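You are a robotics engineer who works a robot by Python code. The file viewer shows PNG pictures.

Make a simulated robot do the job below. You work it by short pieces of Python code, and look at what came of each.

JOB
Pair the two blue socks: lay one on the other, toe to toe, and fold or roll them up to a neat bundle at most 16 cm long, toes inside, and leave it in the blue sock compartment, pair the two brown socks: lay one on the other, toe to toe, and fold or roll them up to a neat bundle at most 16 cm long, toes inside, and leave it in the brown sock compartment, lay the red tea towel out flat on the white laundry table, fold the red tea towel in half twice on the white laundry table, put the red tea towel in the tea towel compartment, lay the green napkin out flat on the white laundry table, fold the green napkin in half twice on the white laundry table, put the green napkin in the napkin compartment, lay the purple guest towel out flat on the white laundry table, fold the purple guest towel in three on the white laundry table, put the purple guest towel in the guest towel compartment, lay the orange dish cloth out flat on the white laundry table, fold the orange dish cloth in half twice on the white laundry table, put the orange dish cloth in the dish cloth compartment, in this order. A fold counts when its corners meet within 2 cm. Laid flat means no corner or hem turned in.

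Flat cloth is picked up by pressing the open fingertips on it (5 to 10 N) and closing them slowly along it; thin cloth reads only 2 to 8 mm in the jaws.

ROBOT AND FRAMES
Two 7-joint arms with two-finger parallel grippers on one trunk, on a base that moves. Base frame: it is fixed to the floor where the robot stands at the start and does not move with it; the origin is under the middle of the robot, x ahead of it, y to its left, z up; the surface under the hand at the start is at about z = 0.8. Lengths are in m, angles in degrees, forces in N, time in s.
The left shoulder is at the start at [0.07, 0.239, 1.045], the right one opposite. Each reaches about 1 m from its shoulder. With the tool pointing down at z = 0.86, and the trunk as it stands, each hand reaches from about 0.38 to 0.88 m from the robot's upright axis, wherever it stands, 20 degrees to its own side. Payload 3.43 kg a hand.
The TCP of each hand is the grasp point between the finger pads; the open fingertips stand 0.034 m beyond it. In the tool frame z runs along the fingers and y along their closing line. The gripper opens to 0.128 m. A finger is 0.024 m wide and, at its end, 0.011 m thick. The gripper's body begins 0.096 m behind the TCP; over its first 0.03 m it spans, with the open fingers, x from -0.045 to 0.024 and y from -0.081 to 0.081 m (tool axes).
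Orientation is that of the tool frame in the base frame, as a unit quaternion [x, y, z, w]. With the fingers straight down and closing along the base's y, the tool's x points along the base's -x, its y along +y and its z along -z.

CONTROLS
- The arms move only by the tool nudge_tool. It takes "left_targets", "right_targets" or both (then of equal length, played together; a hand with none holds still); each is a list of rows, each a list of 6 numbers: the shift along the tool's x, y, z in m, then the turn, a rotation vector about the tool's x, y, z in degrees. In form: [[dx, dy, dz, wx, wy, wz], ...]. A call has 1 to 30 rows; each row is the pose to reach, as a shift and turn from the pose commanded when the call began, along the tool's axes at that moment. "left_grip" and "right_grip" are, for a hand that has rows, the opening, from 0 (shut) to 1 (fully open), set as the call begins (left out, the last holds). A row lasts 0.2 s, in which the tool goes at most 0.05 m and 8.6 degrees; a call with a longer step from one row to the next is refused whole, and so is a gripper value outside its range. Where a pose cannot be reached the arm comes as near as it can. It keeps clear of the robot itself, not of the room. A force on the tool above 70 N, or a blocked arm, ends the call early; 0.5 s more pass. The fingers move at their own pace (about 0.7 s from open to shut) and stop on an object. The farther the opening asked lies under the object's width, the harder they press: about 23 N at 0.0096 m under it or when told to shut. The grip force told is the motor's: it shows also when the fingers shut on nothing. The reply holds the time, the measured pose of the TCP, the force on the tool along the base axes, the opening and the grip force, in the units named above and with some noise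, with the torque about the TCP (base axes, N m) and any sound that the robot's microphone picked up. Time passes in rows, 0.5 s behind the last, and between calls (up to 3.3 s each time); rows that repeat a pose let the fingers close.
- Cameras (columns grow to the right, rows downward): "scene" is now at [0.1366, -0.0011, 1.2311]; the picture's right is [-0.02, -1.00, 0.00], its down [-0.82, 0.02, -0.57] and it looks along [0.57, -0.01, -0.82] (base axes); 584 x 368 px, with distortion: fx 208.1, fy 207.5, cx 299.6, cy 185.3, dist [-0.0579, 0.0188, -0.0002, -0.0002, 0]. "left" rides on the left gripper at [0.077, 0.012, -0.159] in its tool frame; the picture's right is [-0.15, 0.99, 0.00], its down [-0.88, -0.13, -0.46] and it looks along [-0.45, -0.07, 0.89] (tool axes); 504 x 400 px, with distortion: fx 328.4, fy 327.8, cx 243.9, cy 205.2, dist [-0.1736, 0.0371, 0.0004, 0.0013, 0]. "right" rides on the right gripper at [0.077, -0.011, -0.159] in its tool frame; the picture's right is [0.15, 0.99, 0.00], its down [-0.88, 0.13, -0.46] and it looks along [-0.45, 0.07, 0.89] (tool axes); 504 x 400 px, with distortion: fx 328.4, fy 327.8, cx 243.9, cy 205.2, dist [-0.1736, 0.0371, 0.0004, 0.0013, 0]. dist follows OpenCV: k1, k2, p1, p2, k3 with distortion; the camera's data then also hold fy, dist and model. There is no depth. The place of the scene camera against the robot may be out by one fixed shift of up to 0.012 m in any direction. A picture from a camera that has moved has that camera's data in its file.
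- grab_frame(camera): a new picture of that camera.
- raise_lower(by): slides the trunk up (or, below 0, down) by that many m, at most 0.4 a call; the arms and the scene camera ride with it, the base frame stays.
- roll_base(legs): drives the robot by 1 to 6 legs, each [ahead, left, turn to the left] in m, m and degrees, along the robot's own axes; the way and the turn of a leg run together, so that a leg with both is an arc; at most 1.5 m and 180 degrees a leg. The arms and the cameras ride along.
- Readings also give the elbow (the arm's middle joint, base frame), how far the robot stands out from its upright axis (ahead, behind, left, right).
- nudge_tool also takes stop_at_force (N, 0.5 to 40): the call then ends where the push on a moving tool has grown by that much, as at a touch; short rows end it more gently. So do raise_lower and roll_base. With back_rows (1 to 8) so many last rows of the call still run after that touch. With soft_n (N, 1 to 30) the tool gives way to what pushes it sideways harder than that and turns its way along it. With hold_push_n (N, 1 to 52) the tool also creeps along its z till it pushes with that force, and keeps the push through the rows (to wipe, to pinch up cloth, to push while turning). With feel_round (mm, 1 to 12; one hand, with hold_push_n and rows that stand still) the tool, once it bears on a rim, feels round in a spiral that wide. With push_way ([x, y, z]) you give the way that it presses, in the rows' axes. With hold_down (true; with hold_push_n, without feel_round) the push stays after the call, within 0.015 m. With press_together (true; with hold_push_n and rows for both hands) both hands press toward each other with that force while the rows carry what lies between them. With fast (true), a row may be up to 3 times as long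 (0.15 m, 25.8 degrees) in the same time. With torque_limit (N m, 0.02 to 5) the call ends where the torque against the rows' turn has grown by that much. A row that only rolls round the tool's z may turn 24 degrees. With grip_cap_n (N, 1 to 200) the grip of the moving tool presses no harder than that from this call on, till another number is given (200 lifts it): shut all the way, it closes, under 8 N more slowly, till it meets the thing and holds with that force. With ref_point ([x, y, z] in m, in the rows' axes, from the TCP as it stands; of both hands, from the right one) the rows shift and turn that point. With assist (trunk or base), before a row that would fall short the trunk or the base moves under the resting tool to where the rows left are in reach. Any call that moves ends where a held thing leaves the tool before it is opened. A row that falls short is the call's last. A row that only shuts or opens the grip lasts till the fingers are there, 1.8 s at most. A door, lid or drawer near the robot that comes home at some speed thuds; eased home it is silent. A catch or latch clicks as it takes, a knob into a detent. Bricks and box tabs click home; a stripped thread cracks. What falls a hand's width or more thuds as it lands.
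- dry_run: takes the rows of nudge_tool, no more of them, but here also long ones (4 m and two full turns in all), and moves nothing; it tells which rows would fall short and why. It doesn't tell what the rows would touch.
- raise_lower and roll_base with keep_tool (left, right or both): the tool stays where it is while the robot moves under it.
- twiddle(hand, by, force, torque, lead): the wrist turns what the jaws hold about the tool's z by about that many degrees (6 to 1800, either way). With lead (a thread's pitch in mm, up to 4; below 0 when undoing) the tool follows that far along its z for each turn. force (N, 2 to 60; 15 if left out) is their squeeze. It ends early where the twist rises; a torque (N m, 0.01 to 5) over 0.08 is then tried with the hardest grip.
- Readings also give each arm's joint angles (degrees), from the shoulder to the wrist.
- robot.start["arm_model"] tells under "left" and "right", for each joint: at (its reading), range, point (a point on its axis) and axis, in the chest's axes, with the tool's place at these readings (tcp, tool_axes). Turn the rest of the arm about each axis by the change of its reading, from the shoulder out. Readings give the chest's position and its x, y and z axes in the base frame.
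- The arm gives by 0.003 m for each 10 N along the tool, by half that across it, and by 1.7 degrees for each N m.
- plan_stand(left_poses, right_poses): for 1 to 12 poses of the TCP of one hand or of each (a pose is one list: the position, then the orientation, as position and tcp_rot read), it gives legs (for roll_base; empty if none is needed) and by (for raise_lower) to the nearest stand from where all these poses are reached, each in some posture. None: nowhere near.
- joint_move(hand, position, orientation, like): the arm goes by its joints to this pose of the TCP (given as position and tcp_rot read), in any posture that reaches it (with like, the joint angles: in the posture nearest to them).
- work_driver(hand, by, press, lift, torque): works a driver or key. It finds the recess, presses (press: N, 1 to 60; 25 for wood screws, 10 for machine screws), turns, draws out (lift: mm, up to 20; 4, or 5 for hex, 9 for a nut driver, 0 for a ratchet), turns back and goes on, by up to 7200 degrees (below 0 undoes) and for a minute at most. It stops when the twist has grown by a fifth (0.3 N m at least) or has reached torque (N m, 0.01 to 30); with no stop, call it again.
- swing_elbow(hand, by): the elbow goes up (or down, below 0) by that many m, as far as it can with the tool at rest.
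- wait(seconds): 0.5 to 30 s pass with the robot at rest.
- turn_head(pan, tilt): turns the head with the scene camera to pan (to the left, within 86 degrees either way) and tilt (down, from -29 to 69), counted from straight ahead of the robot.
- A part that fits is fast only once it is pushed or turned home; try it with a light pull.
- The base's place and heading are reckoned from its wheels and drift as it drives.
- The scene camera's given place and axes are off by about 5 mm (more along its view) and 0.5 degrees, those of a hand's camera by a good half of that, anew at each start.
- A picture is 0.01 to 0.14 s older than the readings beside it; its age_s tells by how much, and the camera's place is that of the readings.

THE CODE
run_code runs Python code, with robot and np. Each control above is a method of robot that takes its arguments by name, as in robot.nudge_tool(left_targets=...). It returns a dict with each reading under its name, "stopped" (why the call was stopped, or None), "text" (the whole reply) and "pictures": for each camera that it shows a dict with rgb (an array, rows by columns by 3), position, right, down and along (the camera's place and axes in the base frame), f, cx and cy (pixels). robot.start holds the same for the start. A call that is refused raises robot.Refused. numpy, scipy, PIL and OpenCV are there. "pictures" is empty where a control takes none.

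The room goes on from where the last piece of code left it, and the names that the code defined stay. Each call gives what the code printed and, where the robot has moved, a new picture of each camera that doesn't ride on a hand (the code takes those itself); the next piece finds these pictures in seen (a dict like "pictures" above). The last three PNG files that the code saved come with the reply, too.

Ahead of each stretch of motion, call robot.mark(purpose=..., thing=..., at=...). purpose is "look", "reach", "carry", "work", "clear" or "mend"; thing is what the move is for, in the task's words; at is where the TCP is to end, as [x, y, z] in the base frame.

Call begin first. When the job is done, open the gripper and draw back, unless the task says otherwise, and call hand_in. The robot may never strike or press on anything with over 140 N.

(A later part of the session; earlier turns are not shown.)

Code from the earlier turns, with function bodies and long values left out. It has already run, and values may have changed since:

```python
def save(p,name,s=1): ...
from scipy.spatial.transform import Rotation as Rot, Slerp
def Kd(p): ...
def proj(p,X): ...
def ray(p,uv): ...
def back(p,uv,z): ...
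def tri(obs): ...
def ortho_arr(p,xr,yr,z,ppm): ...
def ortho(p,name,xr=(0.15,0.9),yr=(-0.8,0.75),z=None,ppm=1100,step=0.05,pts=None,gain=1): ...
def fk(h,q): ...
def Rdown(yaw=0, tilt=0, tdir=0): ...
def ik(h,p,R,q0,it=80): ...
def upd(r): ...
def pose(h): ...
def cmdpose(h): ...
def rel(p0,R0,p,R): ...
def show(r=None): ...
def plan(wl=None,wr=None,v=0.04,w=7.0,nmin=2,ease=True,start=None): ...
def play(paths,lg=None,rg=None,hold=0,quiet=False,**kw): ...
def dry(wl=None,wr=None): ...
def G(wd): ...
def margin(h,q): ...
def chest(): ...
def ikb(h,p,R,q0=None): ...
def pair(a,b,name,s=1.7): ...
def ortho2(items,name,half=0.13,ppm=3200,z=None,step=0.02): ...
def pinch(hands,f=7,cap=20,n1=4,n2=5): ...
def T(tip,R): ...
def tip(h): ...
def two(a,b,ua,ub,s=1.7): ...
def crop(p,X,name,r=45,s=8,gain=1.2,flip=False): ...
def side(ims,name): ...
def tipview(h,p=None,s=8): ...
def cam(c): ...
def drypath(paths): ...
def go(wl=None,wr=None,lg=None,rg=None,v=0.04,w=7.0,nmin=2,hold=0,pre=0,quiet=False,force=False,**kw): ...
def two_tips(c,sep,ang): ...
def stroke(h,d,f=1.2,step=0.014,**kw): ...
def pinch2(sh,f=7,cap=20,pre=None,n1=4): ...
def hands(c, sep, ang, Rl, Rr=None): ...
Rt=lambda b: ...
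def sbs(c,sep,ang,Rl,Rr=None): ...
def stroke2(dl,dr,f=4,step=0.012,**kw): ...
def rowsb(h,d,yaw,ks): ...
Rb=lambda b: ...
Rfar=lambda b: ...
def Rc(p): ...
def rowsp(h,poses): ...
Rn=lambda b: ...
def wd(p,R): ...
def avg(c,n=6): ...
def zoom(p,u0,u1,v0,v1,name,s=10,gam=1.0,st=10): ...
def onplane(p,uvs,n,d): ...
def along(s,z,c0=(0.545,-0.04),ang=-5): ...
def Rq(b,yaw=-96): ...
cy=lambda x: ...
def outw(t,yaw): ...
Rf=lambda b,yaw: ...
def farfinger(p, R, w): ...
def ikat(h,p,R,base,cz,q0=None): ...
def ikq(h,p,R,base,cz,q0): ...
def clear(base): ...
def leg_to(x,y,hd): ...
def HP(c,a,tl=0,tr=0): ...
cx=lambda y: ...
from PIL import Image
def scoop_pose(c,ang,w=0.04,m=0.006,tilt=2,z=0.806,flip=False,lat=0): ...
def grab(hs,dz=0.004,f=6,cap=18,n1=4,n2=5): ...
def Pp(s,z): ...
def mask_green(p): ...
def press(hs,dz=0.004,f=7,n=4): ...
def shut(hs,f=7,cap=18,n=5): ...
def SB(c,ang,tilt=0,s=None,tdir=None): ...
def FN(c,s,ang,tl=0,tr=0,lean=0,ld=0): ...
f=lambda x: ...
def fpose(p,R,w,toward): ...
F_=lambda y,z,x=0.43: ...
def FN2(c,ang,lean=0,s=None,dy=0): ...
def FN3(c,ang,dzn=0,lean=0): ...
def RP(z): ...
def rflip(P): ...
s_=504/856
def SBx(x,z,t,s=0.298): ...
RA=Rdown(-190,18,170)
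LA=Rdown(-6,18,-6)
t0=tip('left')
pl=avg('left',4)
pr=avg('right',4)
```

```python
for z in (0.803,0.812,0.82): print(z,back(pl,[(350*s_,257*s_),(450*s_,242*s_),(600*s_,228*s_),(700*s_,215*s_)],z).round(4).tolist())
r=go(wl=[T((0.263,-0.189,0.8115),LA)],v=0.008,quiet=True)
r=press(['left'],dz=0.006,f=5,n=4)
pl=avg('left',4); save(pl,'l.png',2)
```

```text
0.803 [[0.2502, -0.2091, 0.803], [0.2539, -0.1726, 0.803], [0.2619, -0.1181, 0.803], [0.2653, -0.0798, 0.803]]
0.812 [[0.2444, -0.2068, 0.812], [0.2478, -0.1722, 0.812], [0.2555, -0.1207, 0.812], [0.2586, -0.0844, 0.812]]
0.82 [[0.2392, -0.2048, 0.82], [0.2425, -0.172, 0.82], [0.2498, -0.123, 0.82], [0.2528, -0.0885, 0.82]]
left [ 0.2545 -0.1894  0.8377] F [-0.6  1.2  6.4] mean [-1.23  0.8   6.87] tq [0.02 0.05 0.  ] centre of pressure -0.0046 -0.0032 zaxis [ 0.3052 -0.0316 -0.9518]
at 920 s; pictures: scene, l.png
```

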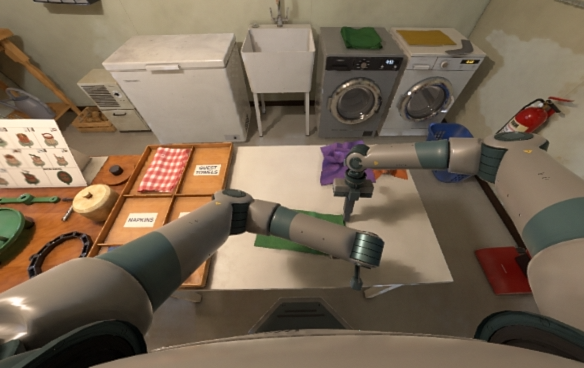

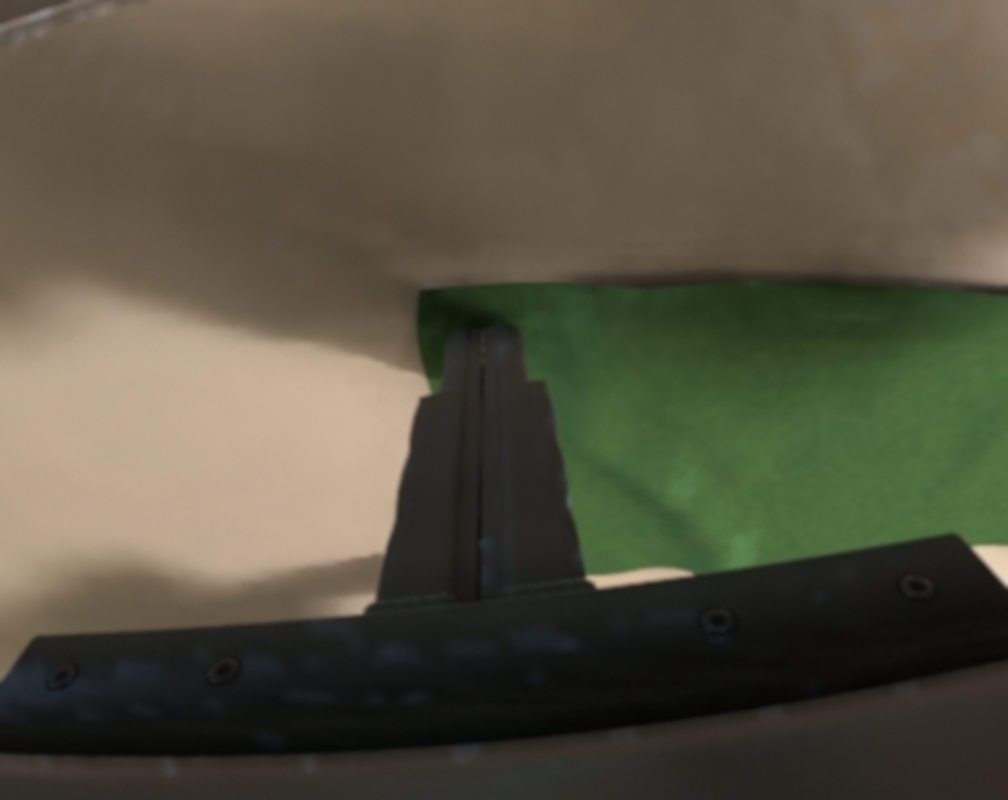

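```python
def NF(c,s,ang,tl=0,tr=0,lean=0):
    "left near / right far, cameras outward; ang = heading of the line left->right; lean>0: tips toward +n (left of d)"
    d=np.array([np.cos(np.radians(ang)),np.sin(np.radians(ang)),0]); c=np.array(c,float)
    L=Rot.from_rotvec(np.radians(lean)*d).as_matrix()
    return T(c-d*s/2,L@Rdown(ang,tl,ang)),T(c+d*s/2,L@Rdown(ang-180,tr,ang+180))
tl_,tr_=tip('left'),tip('right')
a1=T(tl_+[0,0,0.02],LA); b1=T(tr_+[0,0,0.02],RA)
a,b=NF((0.325,-0.20,0.87),0.115,-10,2,2)
print(a[1][:,2],b[1][:,2], NF((0.325,-0.20,0.87),0.115,-10,0,0,10)[0][1][:,2])
robot.mark(purpose='reach',thing='green napkin',at=b[0].tolist())
r=go([a1,a],[b1,b],v=0.025,quiet=True)
pr=avg('right',4); pl=avg('left',4); pair(pl,pr,'h.png'); ps=avg('scene',6); zoom(ps,230,370,170,270,'z.png',8,0.7,st=10)
```

```text
[ 0.0344 -0.0061 -0.9994] [-0.0344  0.0061 -0.9994] [ 0.0302  0.171  -0.9848]
at 922 s; pictures: scene, h.png, z.png
```

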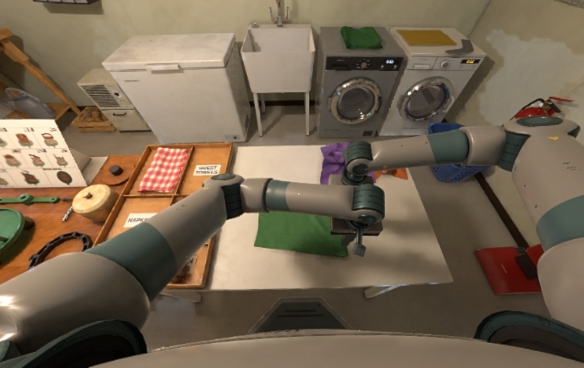

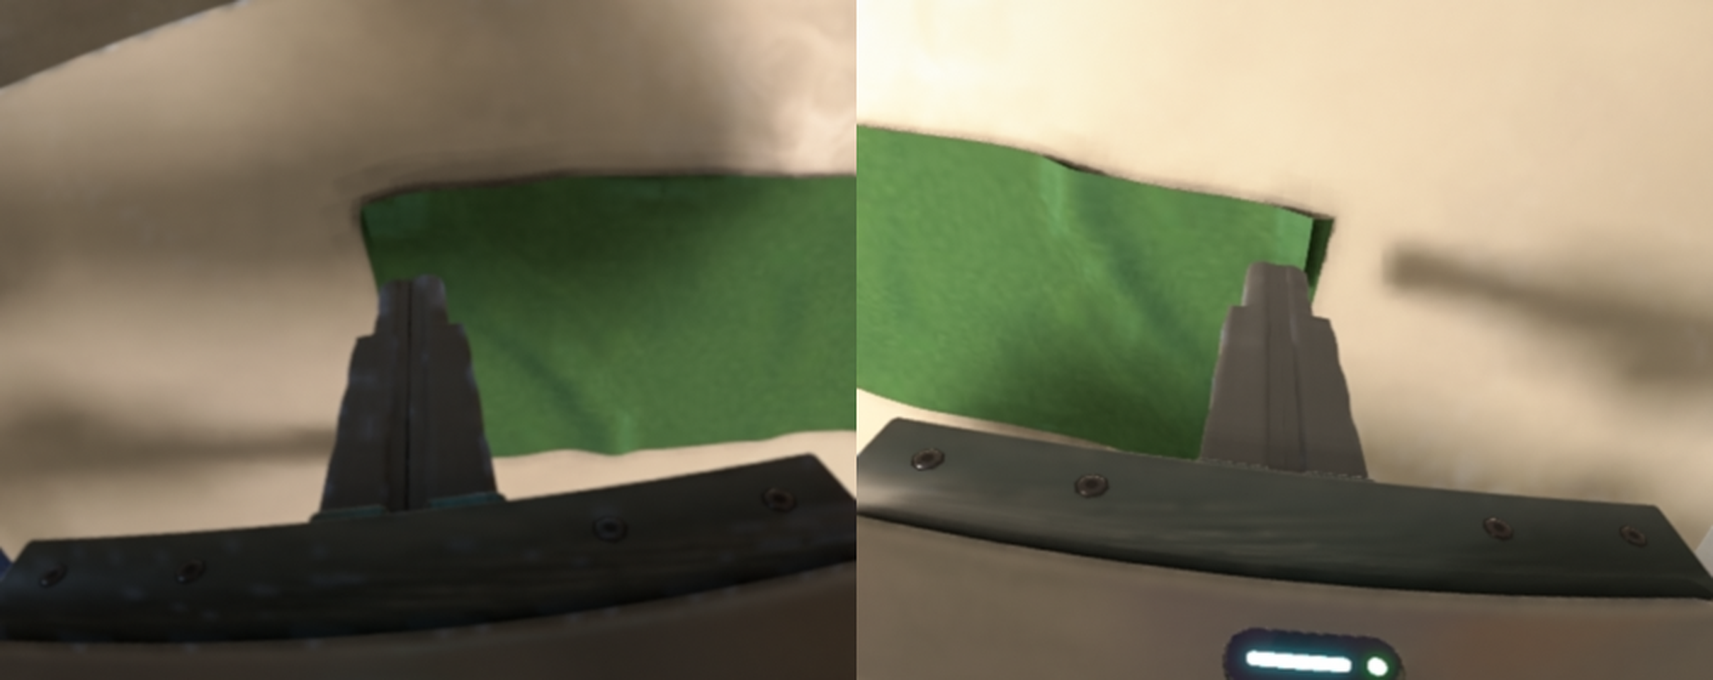

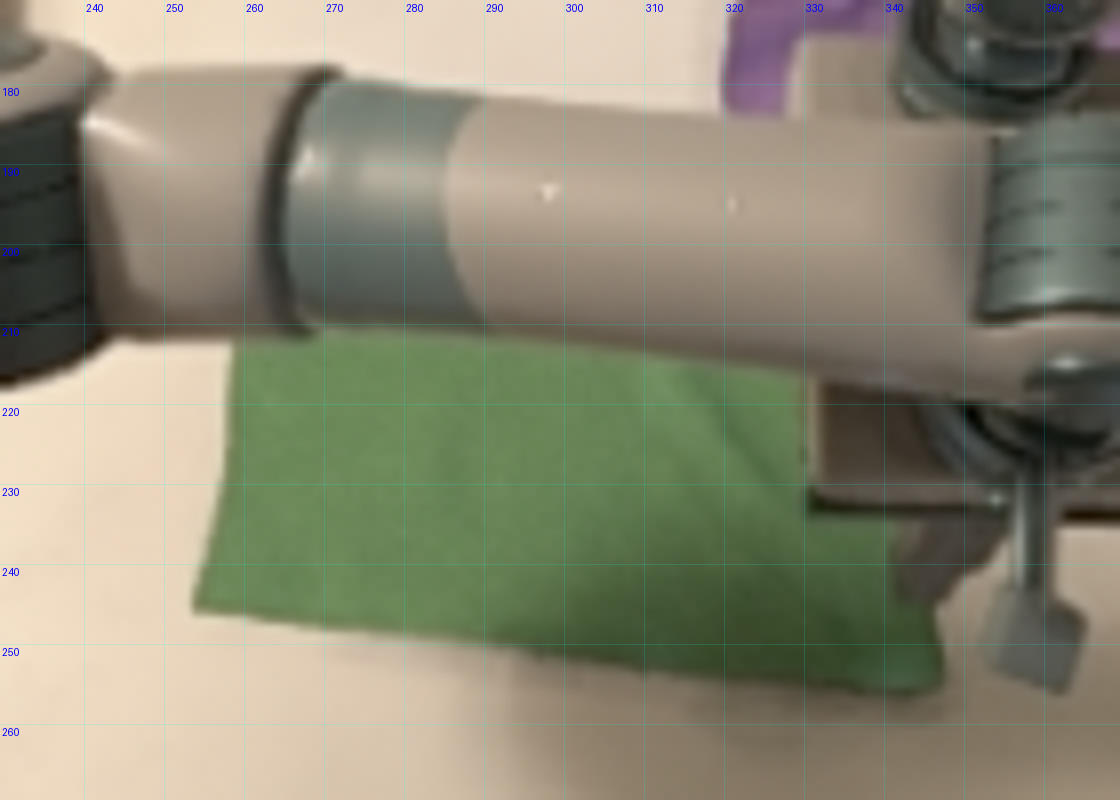

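```python
pr=avg('right',8); pl=avg('left',8)
a=ortho(pl,'o1.png',xr=(0.2,0.46),yr=(-0.27,0.0),z=0.802,ppm=3300,step=0.02,gain=1.9)
b=ortho(pr,'o2.png',xr=(0.2,0.46),yr=(-0.27,0.0),z=0.802,ppm=3300,step=0.02,gain=1.1)
im=Image.new('RGB',(a.width*2,a.height)); im.paste(a,(0,0)); im.paste(b,(a.width,0)); im.save('o.png')
import os
for f_ in ('o1.png','o2.png'): os.remove(f_)
print(back(ps,[(253,245.7),(258.2,213),(257.5,228),(280,249),(300,251),(320,253.5),(346,256)],0.802))
```

```text
[[ 0.3184  0.1191  0.802 ]
 [ 0.4493  0.0979  0.802 ]
 [ 0.3855  0.1017  0.802 ]
 [ 0.2939  0.0229  0.802 ]
 [ 0.2774 -0.0472  0.802 ]
 [ 0.2591 -0.1162  0.802 ]
 [ 0.2377 -0.2054  0.802 ]]
at 922 s; pictures: o.png
```

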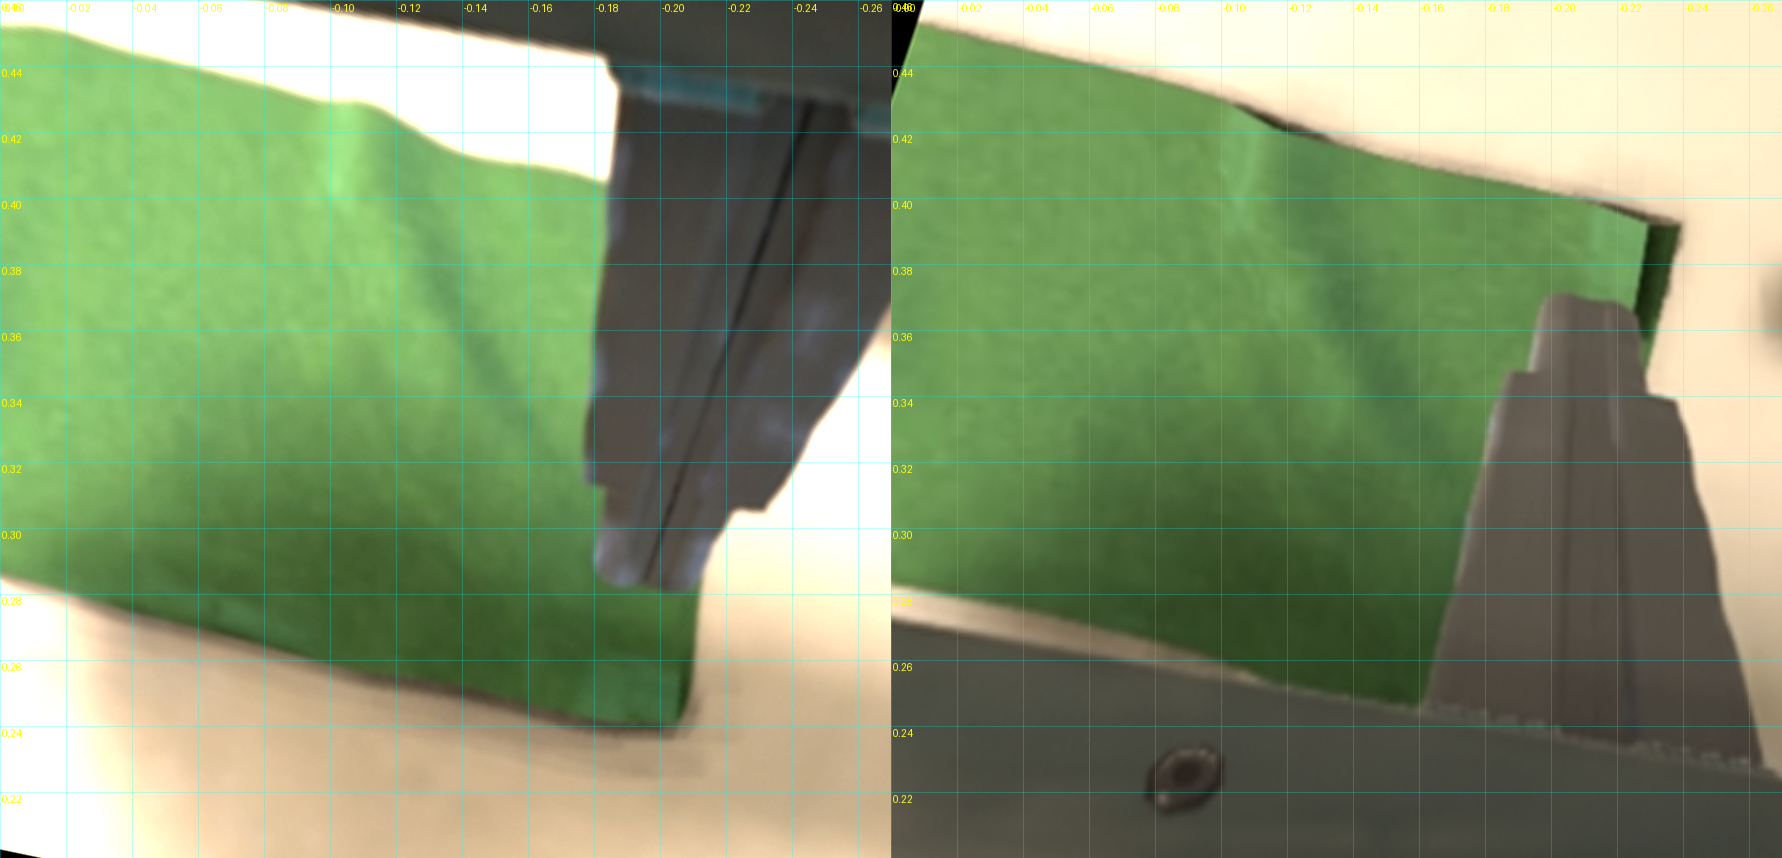

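```python
ANG=-12.5; dv=np.array([np.cos(np.radians(ANG)),np.sin(np.radians(ANG)),0]); nv=np.array([-dv[1],dv[0],0])
hem=np.array([0.3145,-0.2228,0.0]); W_=0.053
c0=hem+nv*(W_/2-0.004)
a,b=NF((c0[0],c0[1],0.806),0.108,ANG,0,0,2)
a1,b1=NF((c0[0]-nv[0]*0.004,c0[1]-nv[1]*0.004,0.835),0.11,ANG,0,0,2)
robot.mark(purpose='reach',thing='green napkin',at=b[0].tolist())
r=go([a1,a],[b1,b],lg=G(W_),rg=G(W_),v=0.016)
pr=avg('right',4); pl=avg('left',4); pair(pl,pr,'h.png')
```

```text
t 923.5 stopped: None | chest [-0.0793, -0.0077, 1.3545] base [-0.0835, -0.0085, -6.4]
  left [0.2656, -0.1904, 0.8389] q [0.111, 0.994, 0.015, 0.0] F [0.7, 0.2, 1.1] w 0.0534 gf 0.0 J [49.6, -2.6, -93.3, 96.9, 49.7, -95.3, 93.2]
  right [0.3711, -0.214, 0.8405] q [0.994, -0.105, 0.0, -0.016] F [0.4, -0.4, 1.5] w 0.0527 gf 0.0 J [69.1, 36.0, -108.6, 111.2, -118.9, 67.2, 89.2]
  >> left joints allow a turn about the tool's z of: [140.0, -100.0] / right joints allow a turn about the tool's z of: [90.0, -140.0]
at 923 s; pictures: scene, h.png
```

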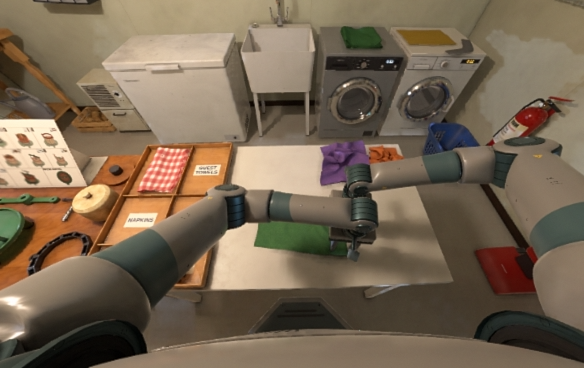

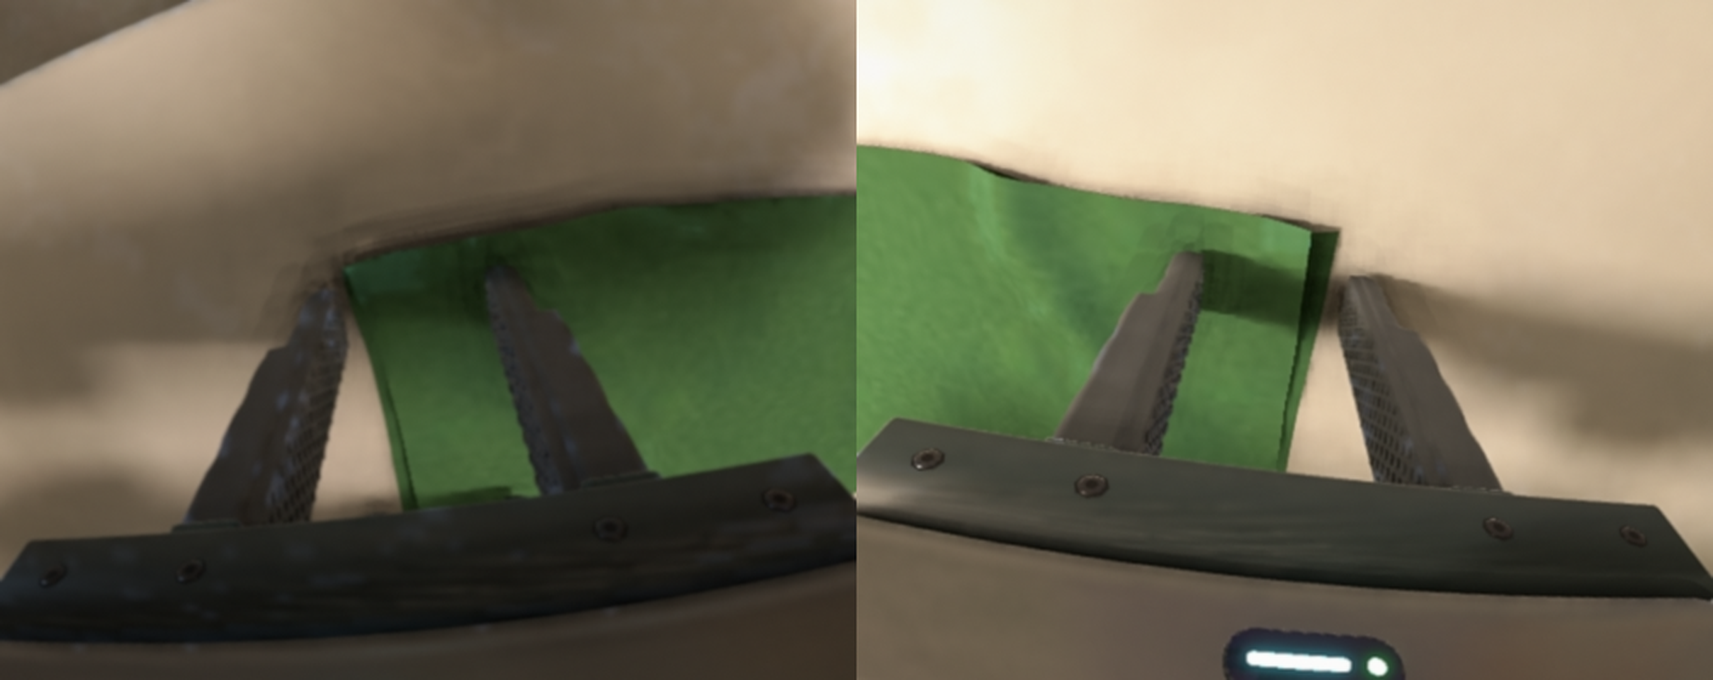

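```python
r=press(['left','right'],dz=0.004,f=6,n=4)
a={h+'_targets':rowsb(h,nv*0.012,0,[0.5,1,1]) for h in('left','right')}
r=upd(robot.nudge_tool(hold_push_n=6,left_grip=G(0.028),right_grip=G(0.028),**a)); show(r)
pr=avg('right',4); pl=avg('left',4); pair(pl,pr,'h.png')
```

```text
left [ 0.2656 -0.1901  0.8335] F [1.  1.4 9.3] mean [0.73 1.82 6.68] tq [-0.08  0.05 -0.03] centre of pressure -0.009 -0.0137 zaxis [ 0.0088  0.0252 -0.9996]
right [ 0.3715 -0.215   0.8358] F [-0.4 -1.1  9.1] mean [-0.41 -1.42  5.78] tq [-0.12  0.03 -0.02] centre of pressure -0.0018 -0.0091 zaxis [ 0.0069  0.0274 -0.9996]
t 925.4 stopped: None | chest [-0.0792, -0.0064, 1.3537] base [-0.0835, -0.0085, -6.3]
  left [0.2687, -0.1775, 0.836] q [0.11, 0.994, 0.017, 0.002] F [0.8, 1.4, 5.4] w 0.027 gf 0.9 J [49.3, -1.2, -93.3, 97.8, 49.3, -95.2, 92.8]
  right [0.3741, -0.2028, 0.8354] q [0.994, -0.109, 0.003, -0.016] F [-0.5, -1.7, 5.3] w 0.0278 gf 0.0 J [68.2, 34.3, -108.1, 109.9, -119.4, 67.5, 90.2]
  >> left joints allow a turn about the tool's z of: [140.0, -110.0] / right joints allow a turn about the tool's z of: [120.0, -140.0]
at 926 s; pictures: scene, h.png
```

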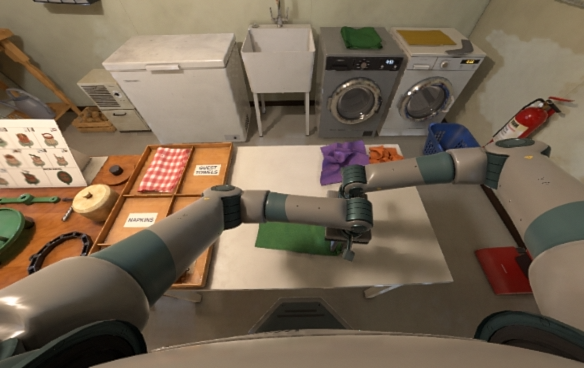

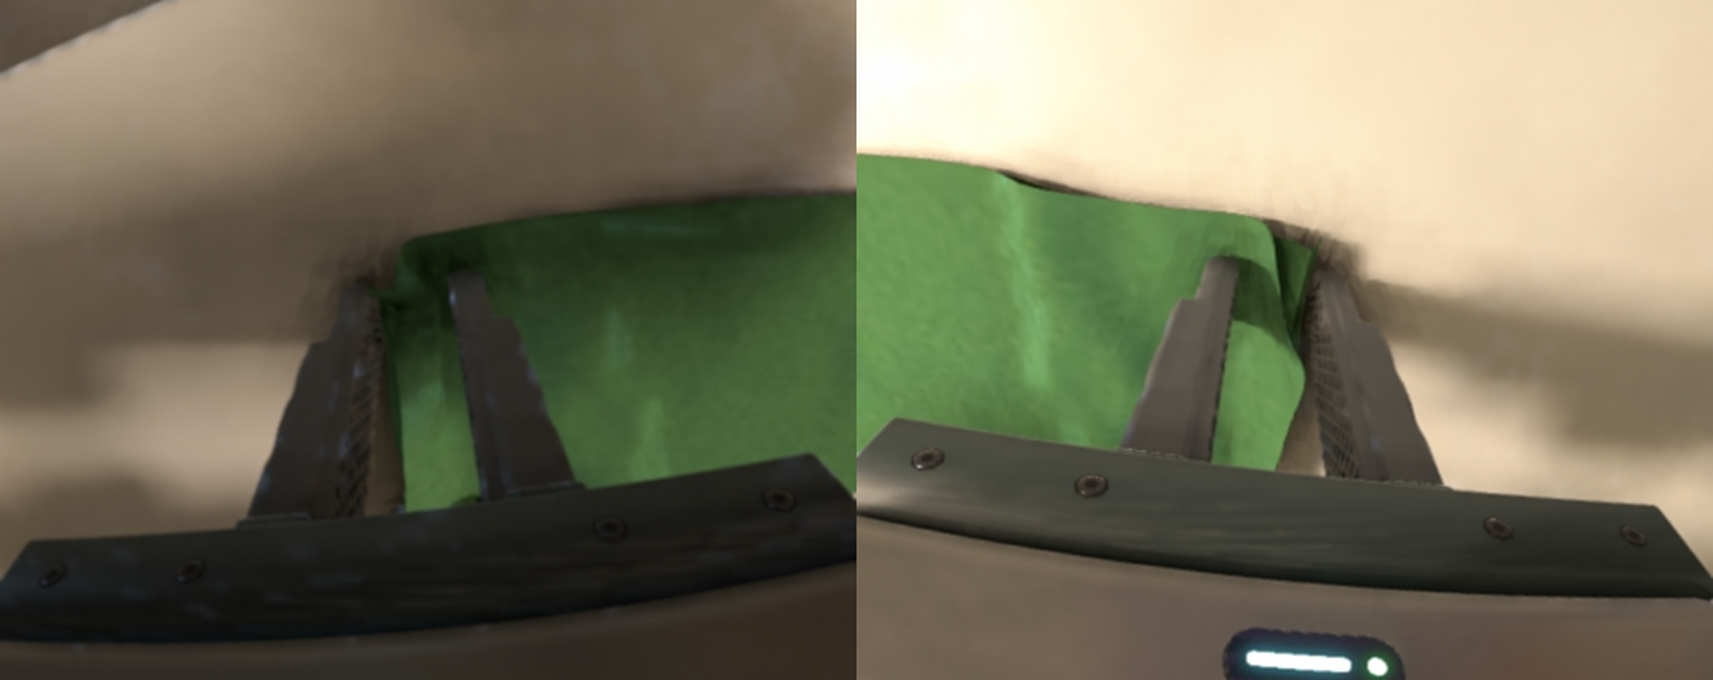

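```python
pl=avg('left',8); pr=avg('right',8)
zoom(pl,180,320,120,290,'z.png',6,0.5); zoom(pr,180,320,110,280,'z2.png',6,0.7)
```

```text
at 926 s; pictures: z.png, z2.png
```

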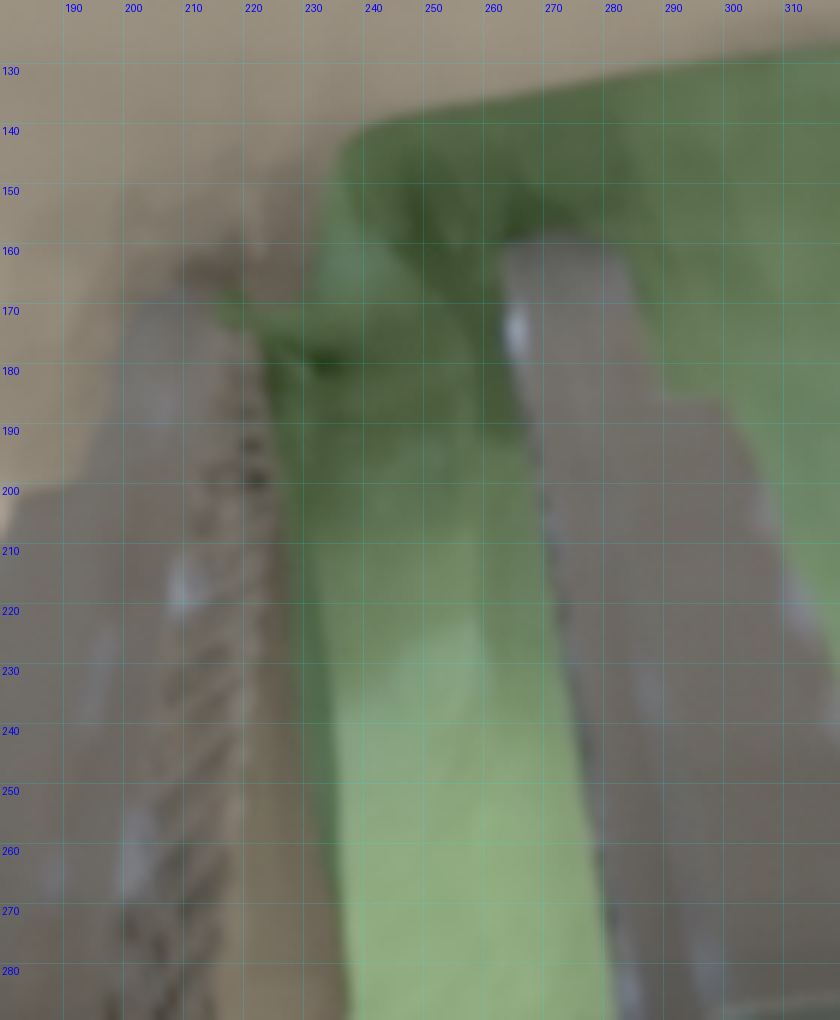

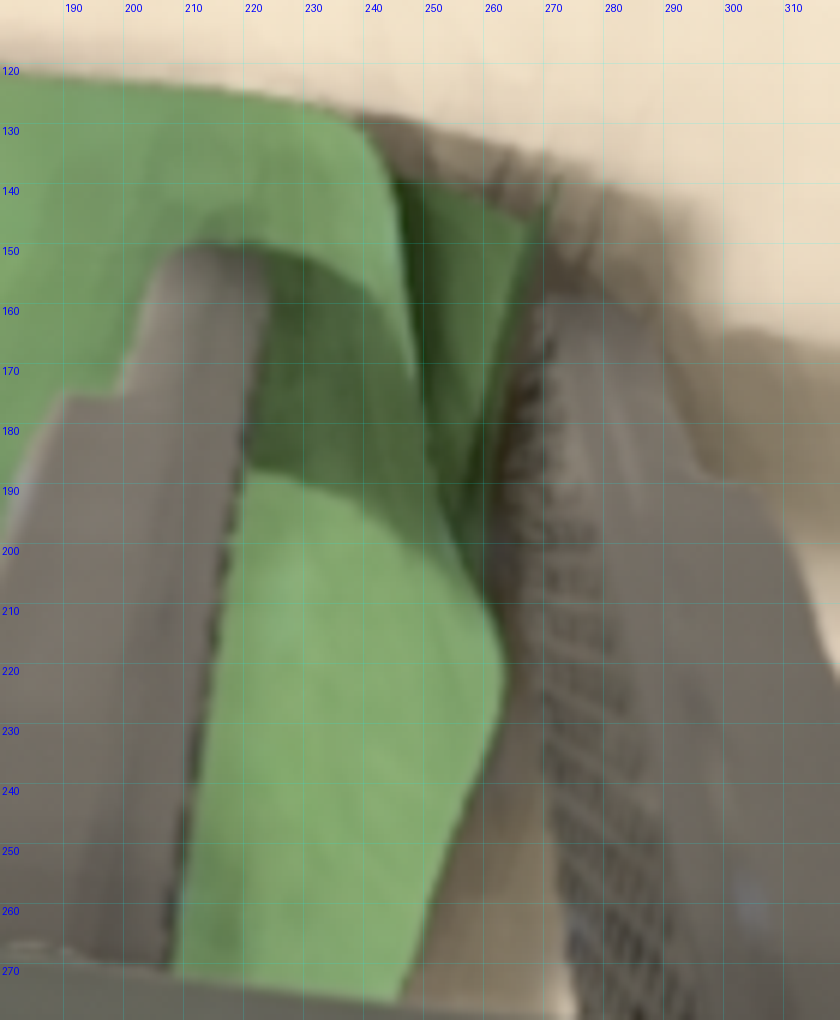

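```python
a={h+'_targets':rowsb(h,nv*0.006,0,[0.5,1,1,1,1]) for h in('left','right')}
r=upd(robot.nudge_tool(hold_push_n=5,left_grip=0,right_grip=0,grip_cap_n=20,**a)); show(r)
pr=avg('right',4); pl=avg('left',4); pair(pl,pr,'h.png'); ps=avg('scene',6); zoom(ps,230,370,170,270,'z.png',8,0.7,st=10)
print(tip('left'),tip('right'))
```

```text
t 926.8 stopped: None | chest [-0.0779, -0.0085, 1.355] base [-0.0835, -0.0086, -6.4]
  left [0.2694, -0.1725, 0.8351] q [0.11, 0.994, 0.018, 0.002] F [-0.2, -0.7, 3.7] w 0.0131 gf 18.0 J [49.3, -0.5, -93.3, 98.6, 49.2, -95.3, 92.9]
  right [0.3744, -0.1965, 0.8352] q [0.994, -0.109, 0.004, -0.017] F [0.1, -0.8, 5.8] w 0.0028 gf 23.1 J [68.0, 33.7, -107.8, 109.8, -119.5, 67.6, 90.5]
  >> left joints allow a turn about the tool's z of: [140.0, -110.0] / right joints allow a turn about the tool's z of: [120.0, -140.0]
[ 0.2697 -0.1713  0.8011] [ 0.3748 -0.1954  0.8012]
at 927 s; pictures: scene, h.png, z.png
```

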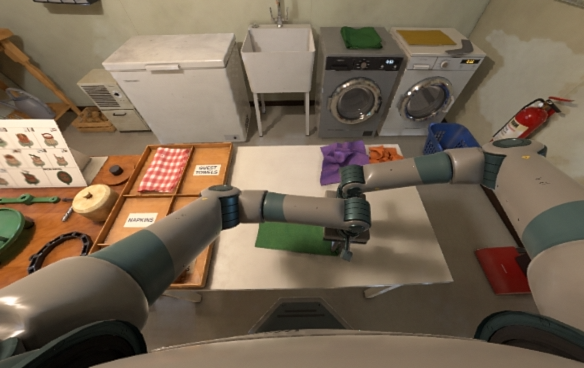

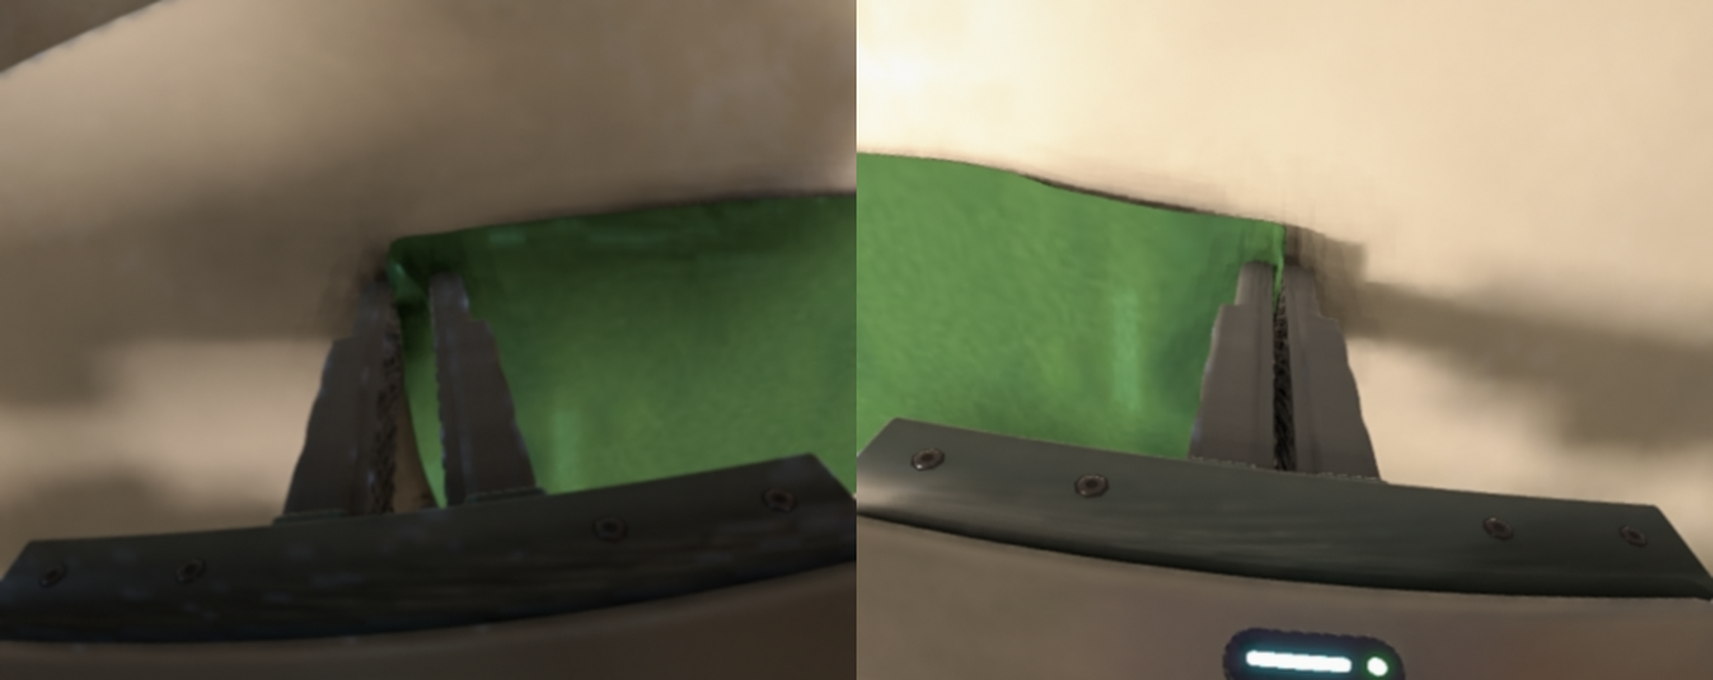

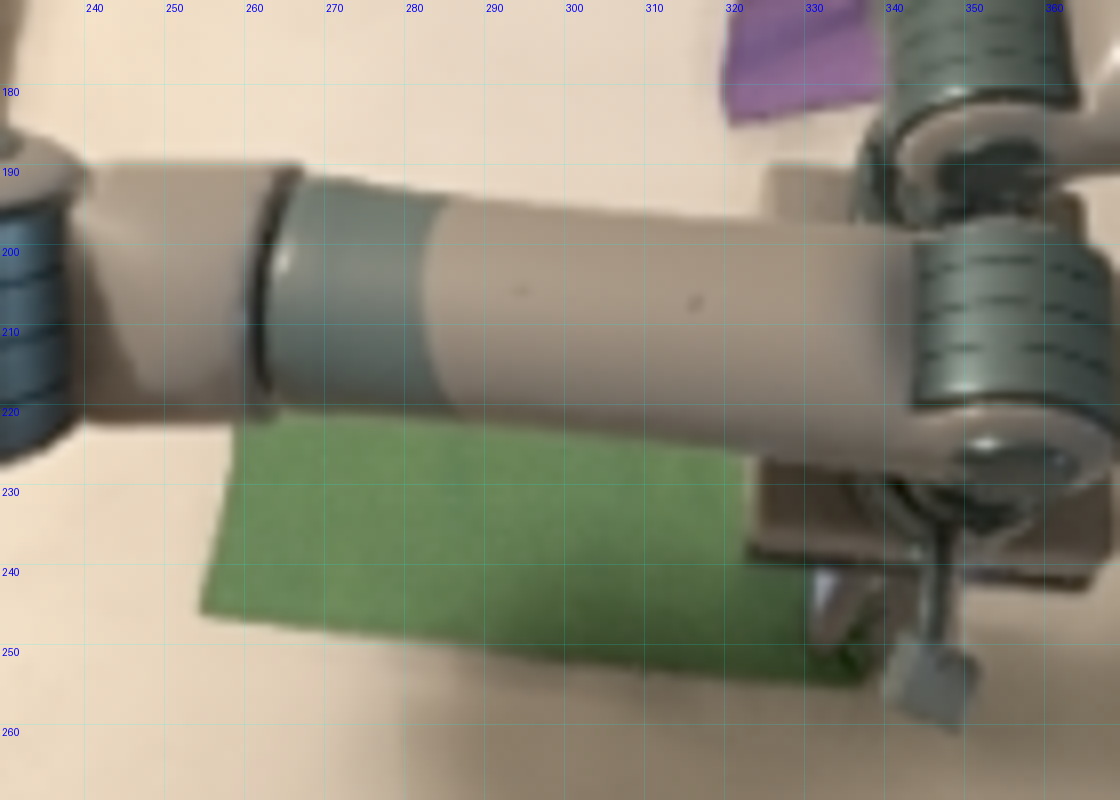

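```python
pl=avg('left',10); zoom(pl,190,310,120,260,'z.png',7,0.45)
print(back(ps,[(254.3,246),(257.5,232),(258.6,223),(280,249.5),(300,251.5),(320,254),(336,255.3)],0.802))
```

```text
[[ 0.3161  0.1143  0.802 ]
 [ 0.3687  0.1018  0.802 ]
 [ 0.4052  0.097   0.802 ]
 [ 0.2915  0.0229  0.802 ]
 [ 0.275  -0.0471  0.802 ]
 [ 0.2567 -0.116   0.802 ]
 [ 0.2445 -0.1711  0.802 ]]
at 927 s; pictures: z.png
```

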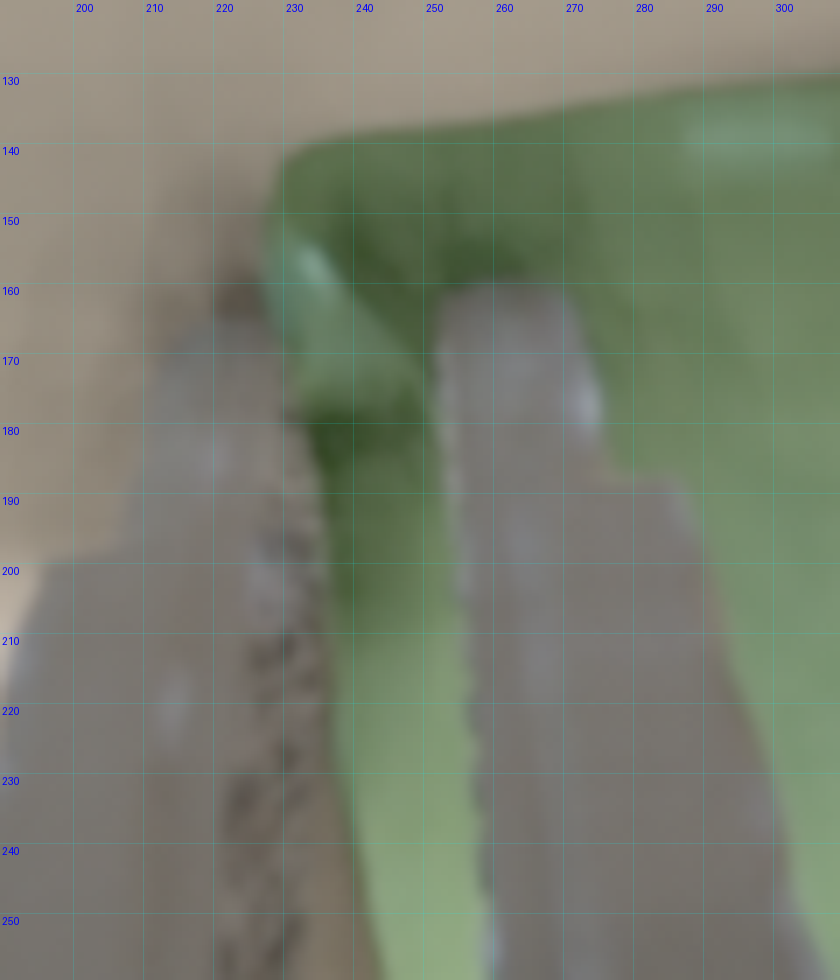

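```python
C0=(tip('left')+tip('right'))/2; C0[2]=0; C1=np.array([0.382,0.057,0]); ax=(C1-C0)/np.linalg.norm(C1-C0); Cm=(C0+C1)/2
def FP(u,h,ang,lean,s=0.108,lat=0):
    c=Cm+ax*u+np.array([ax[1],-ax[0],0])*lat; return NF((c[0],c[1],0.801+h),s,ang,0,0,lean)
pts=[(-0.121,0.012,-12.5,2),(-0.110,0.034,-12.5,2),(-0.08,0.068,-12,1),(-0.04,0.092,-11.5,0),(0,0.10,-11,-3),(0.045,0.094,-10,-7),(0.078,0.074,-9.5,-11),(0.092,0.058,-9.3,-13)]
W=[FP(*p) for p in pts]
robot.mark(purpose='work',thing='green napkin',at=W[-1][1][0].tolist())
r=go([w[0] for w in W],[w[1] for w in W],v=0.016)
pr=avg('right',4); pl=avg('left',4); pair(pl,pr,'h.png'); ps=avg('scene',6); zoom(ps,230,370,170,270,'z.png',8,0.7,st=10)
```

```text
t 932.0 stopped: None | chest [-0.0772, -0.0035, 1.3545] base [-0.0835, -0.0085, -6.4]
  left [0.3234, 0.0427, 0.8901] q [0.081, 0.99, -0.117, -0.009] F [-0.4, 0.7, -0.1] w 0.0125 gf 16.5 J [49.6, 38.5, -83.9, 126.2, 54.7, -79.2, 82.1]
  right [0.4297, 0.0238, 0.8922] q [0.99, -0.079, -0.009, 0.113] F [0.5, 0.7, -0.1] w 0.0028 gf 22.7 J [73.6, -3.5, -105.9, 82.7, -104.4, 86.7, 93.4]
  >> left joints allow a turn about the tool's z of: [140.0, -120.0] / right joints allow a turn about the tool's z of: [80.0, -140.0]
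at 932 s; pictures: scene, h.png, z.png
```

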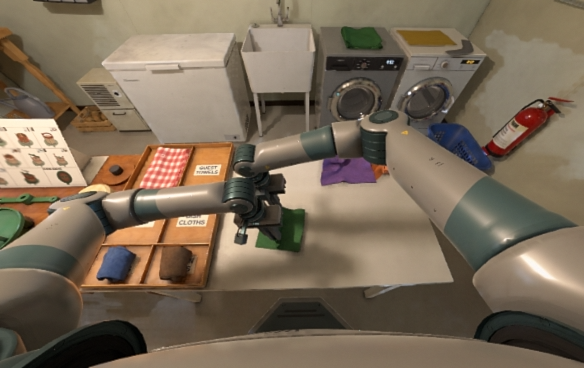

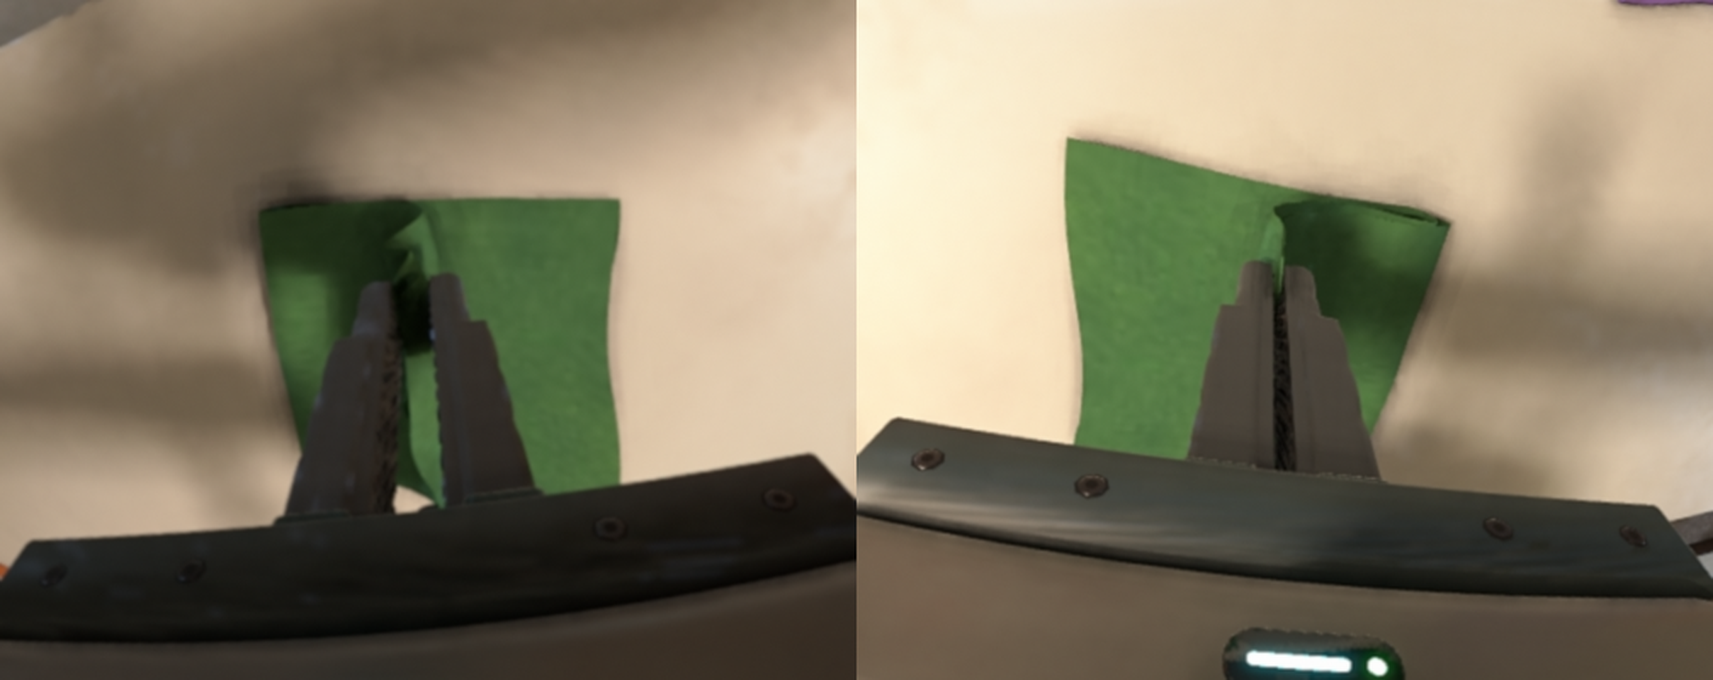

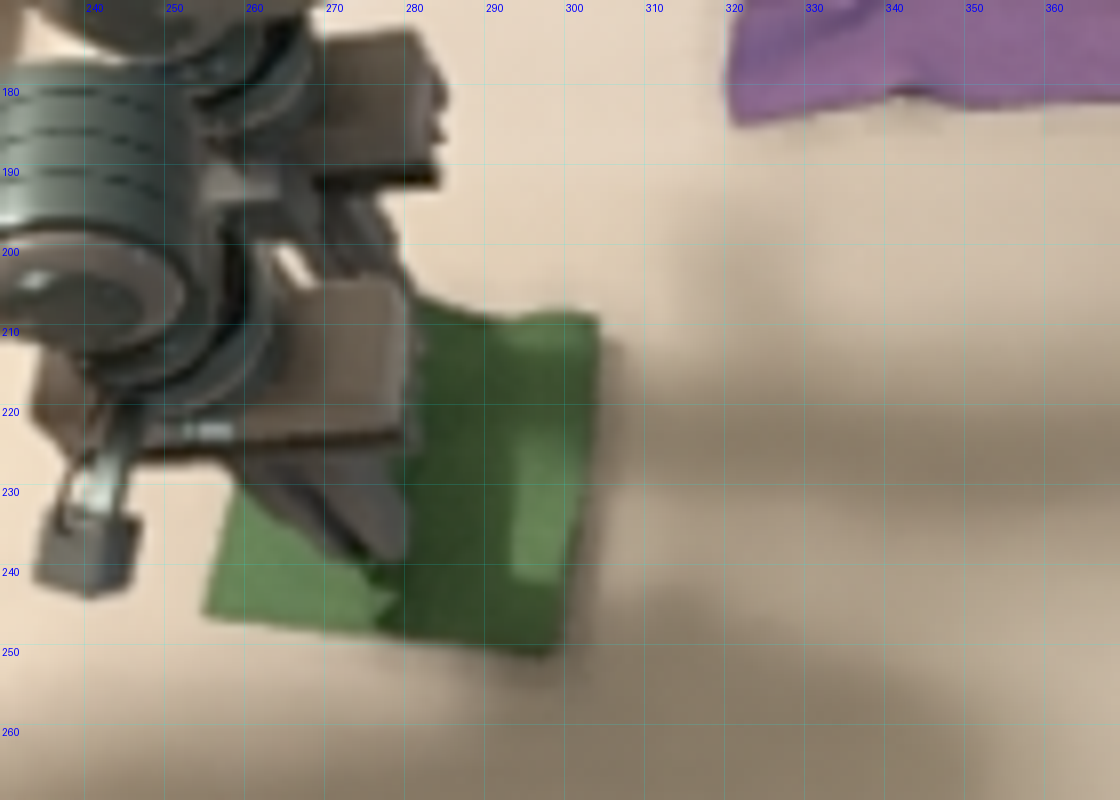

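```python
pl=avg('left',8); pr=avg('right',8)
print('left cam: crease end',back(pl,[(619.5*s_,199.5*s_),(609*s_,320*s_),(620*s_,470*s_)],0.802).round(4).tolist(),'fold near',back(pl,[(260*s_,212*s_)],0.808).round(4))
print('right cam: corner',back(pr,[((1068-857)*s_,138*s_),((1067-857)*s_,230*s_),((1083-857)*s_,390*s_)],0.802).round(4).tolist(),'fold far',back(pr,[((1450-857)*s_,222*s_)],0.808).round(4))
print(tip('left'),tip('right'))
zoom(pr,215,365,95,200,'z.png',8,0.6); zoom(pl,140,290,100,230,'z2.png',7,0.5)
```

```text
left cam: crease end [[0.3153, 0.1175, 0.802], [0.3693, 0.104, 0.802], [0.4576, 0.0975, 0.802]] fold near [[ 0.2786 -0.0407  0.808 ]]
right cam: corner [[0.4813, 0.0887, 0.802], [0.4421, 0.0949, 0.802], [0.3595, 0.1016, 0.802]] fold far [[ 0.433  -0.0859  0.808 ]]
[0.3222 0.0349 0.857 ] [0.4285 0.0162 0.8591]
at 932 s; pictures: z.png, z2.png
```

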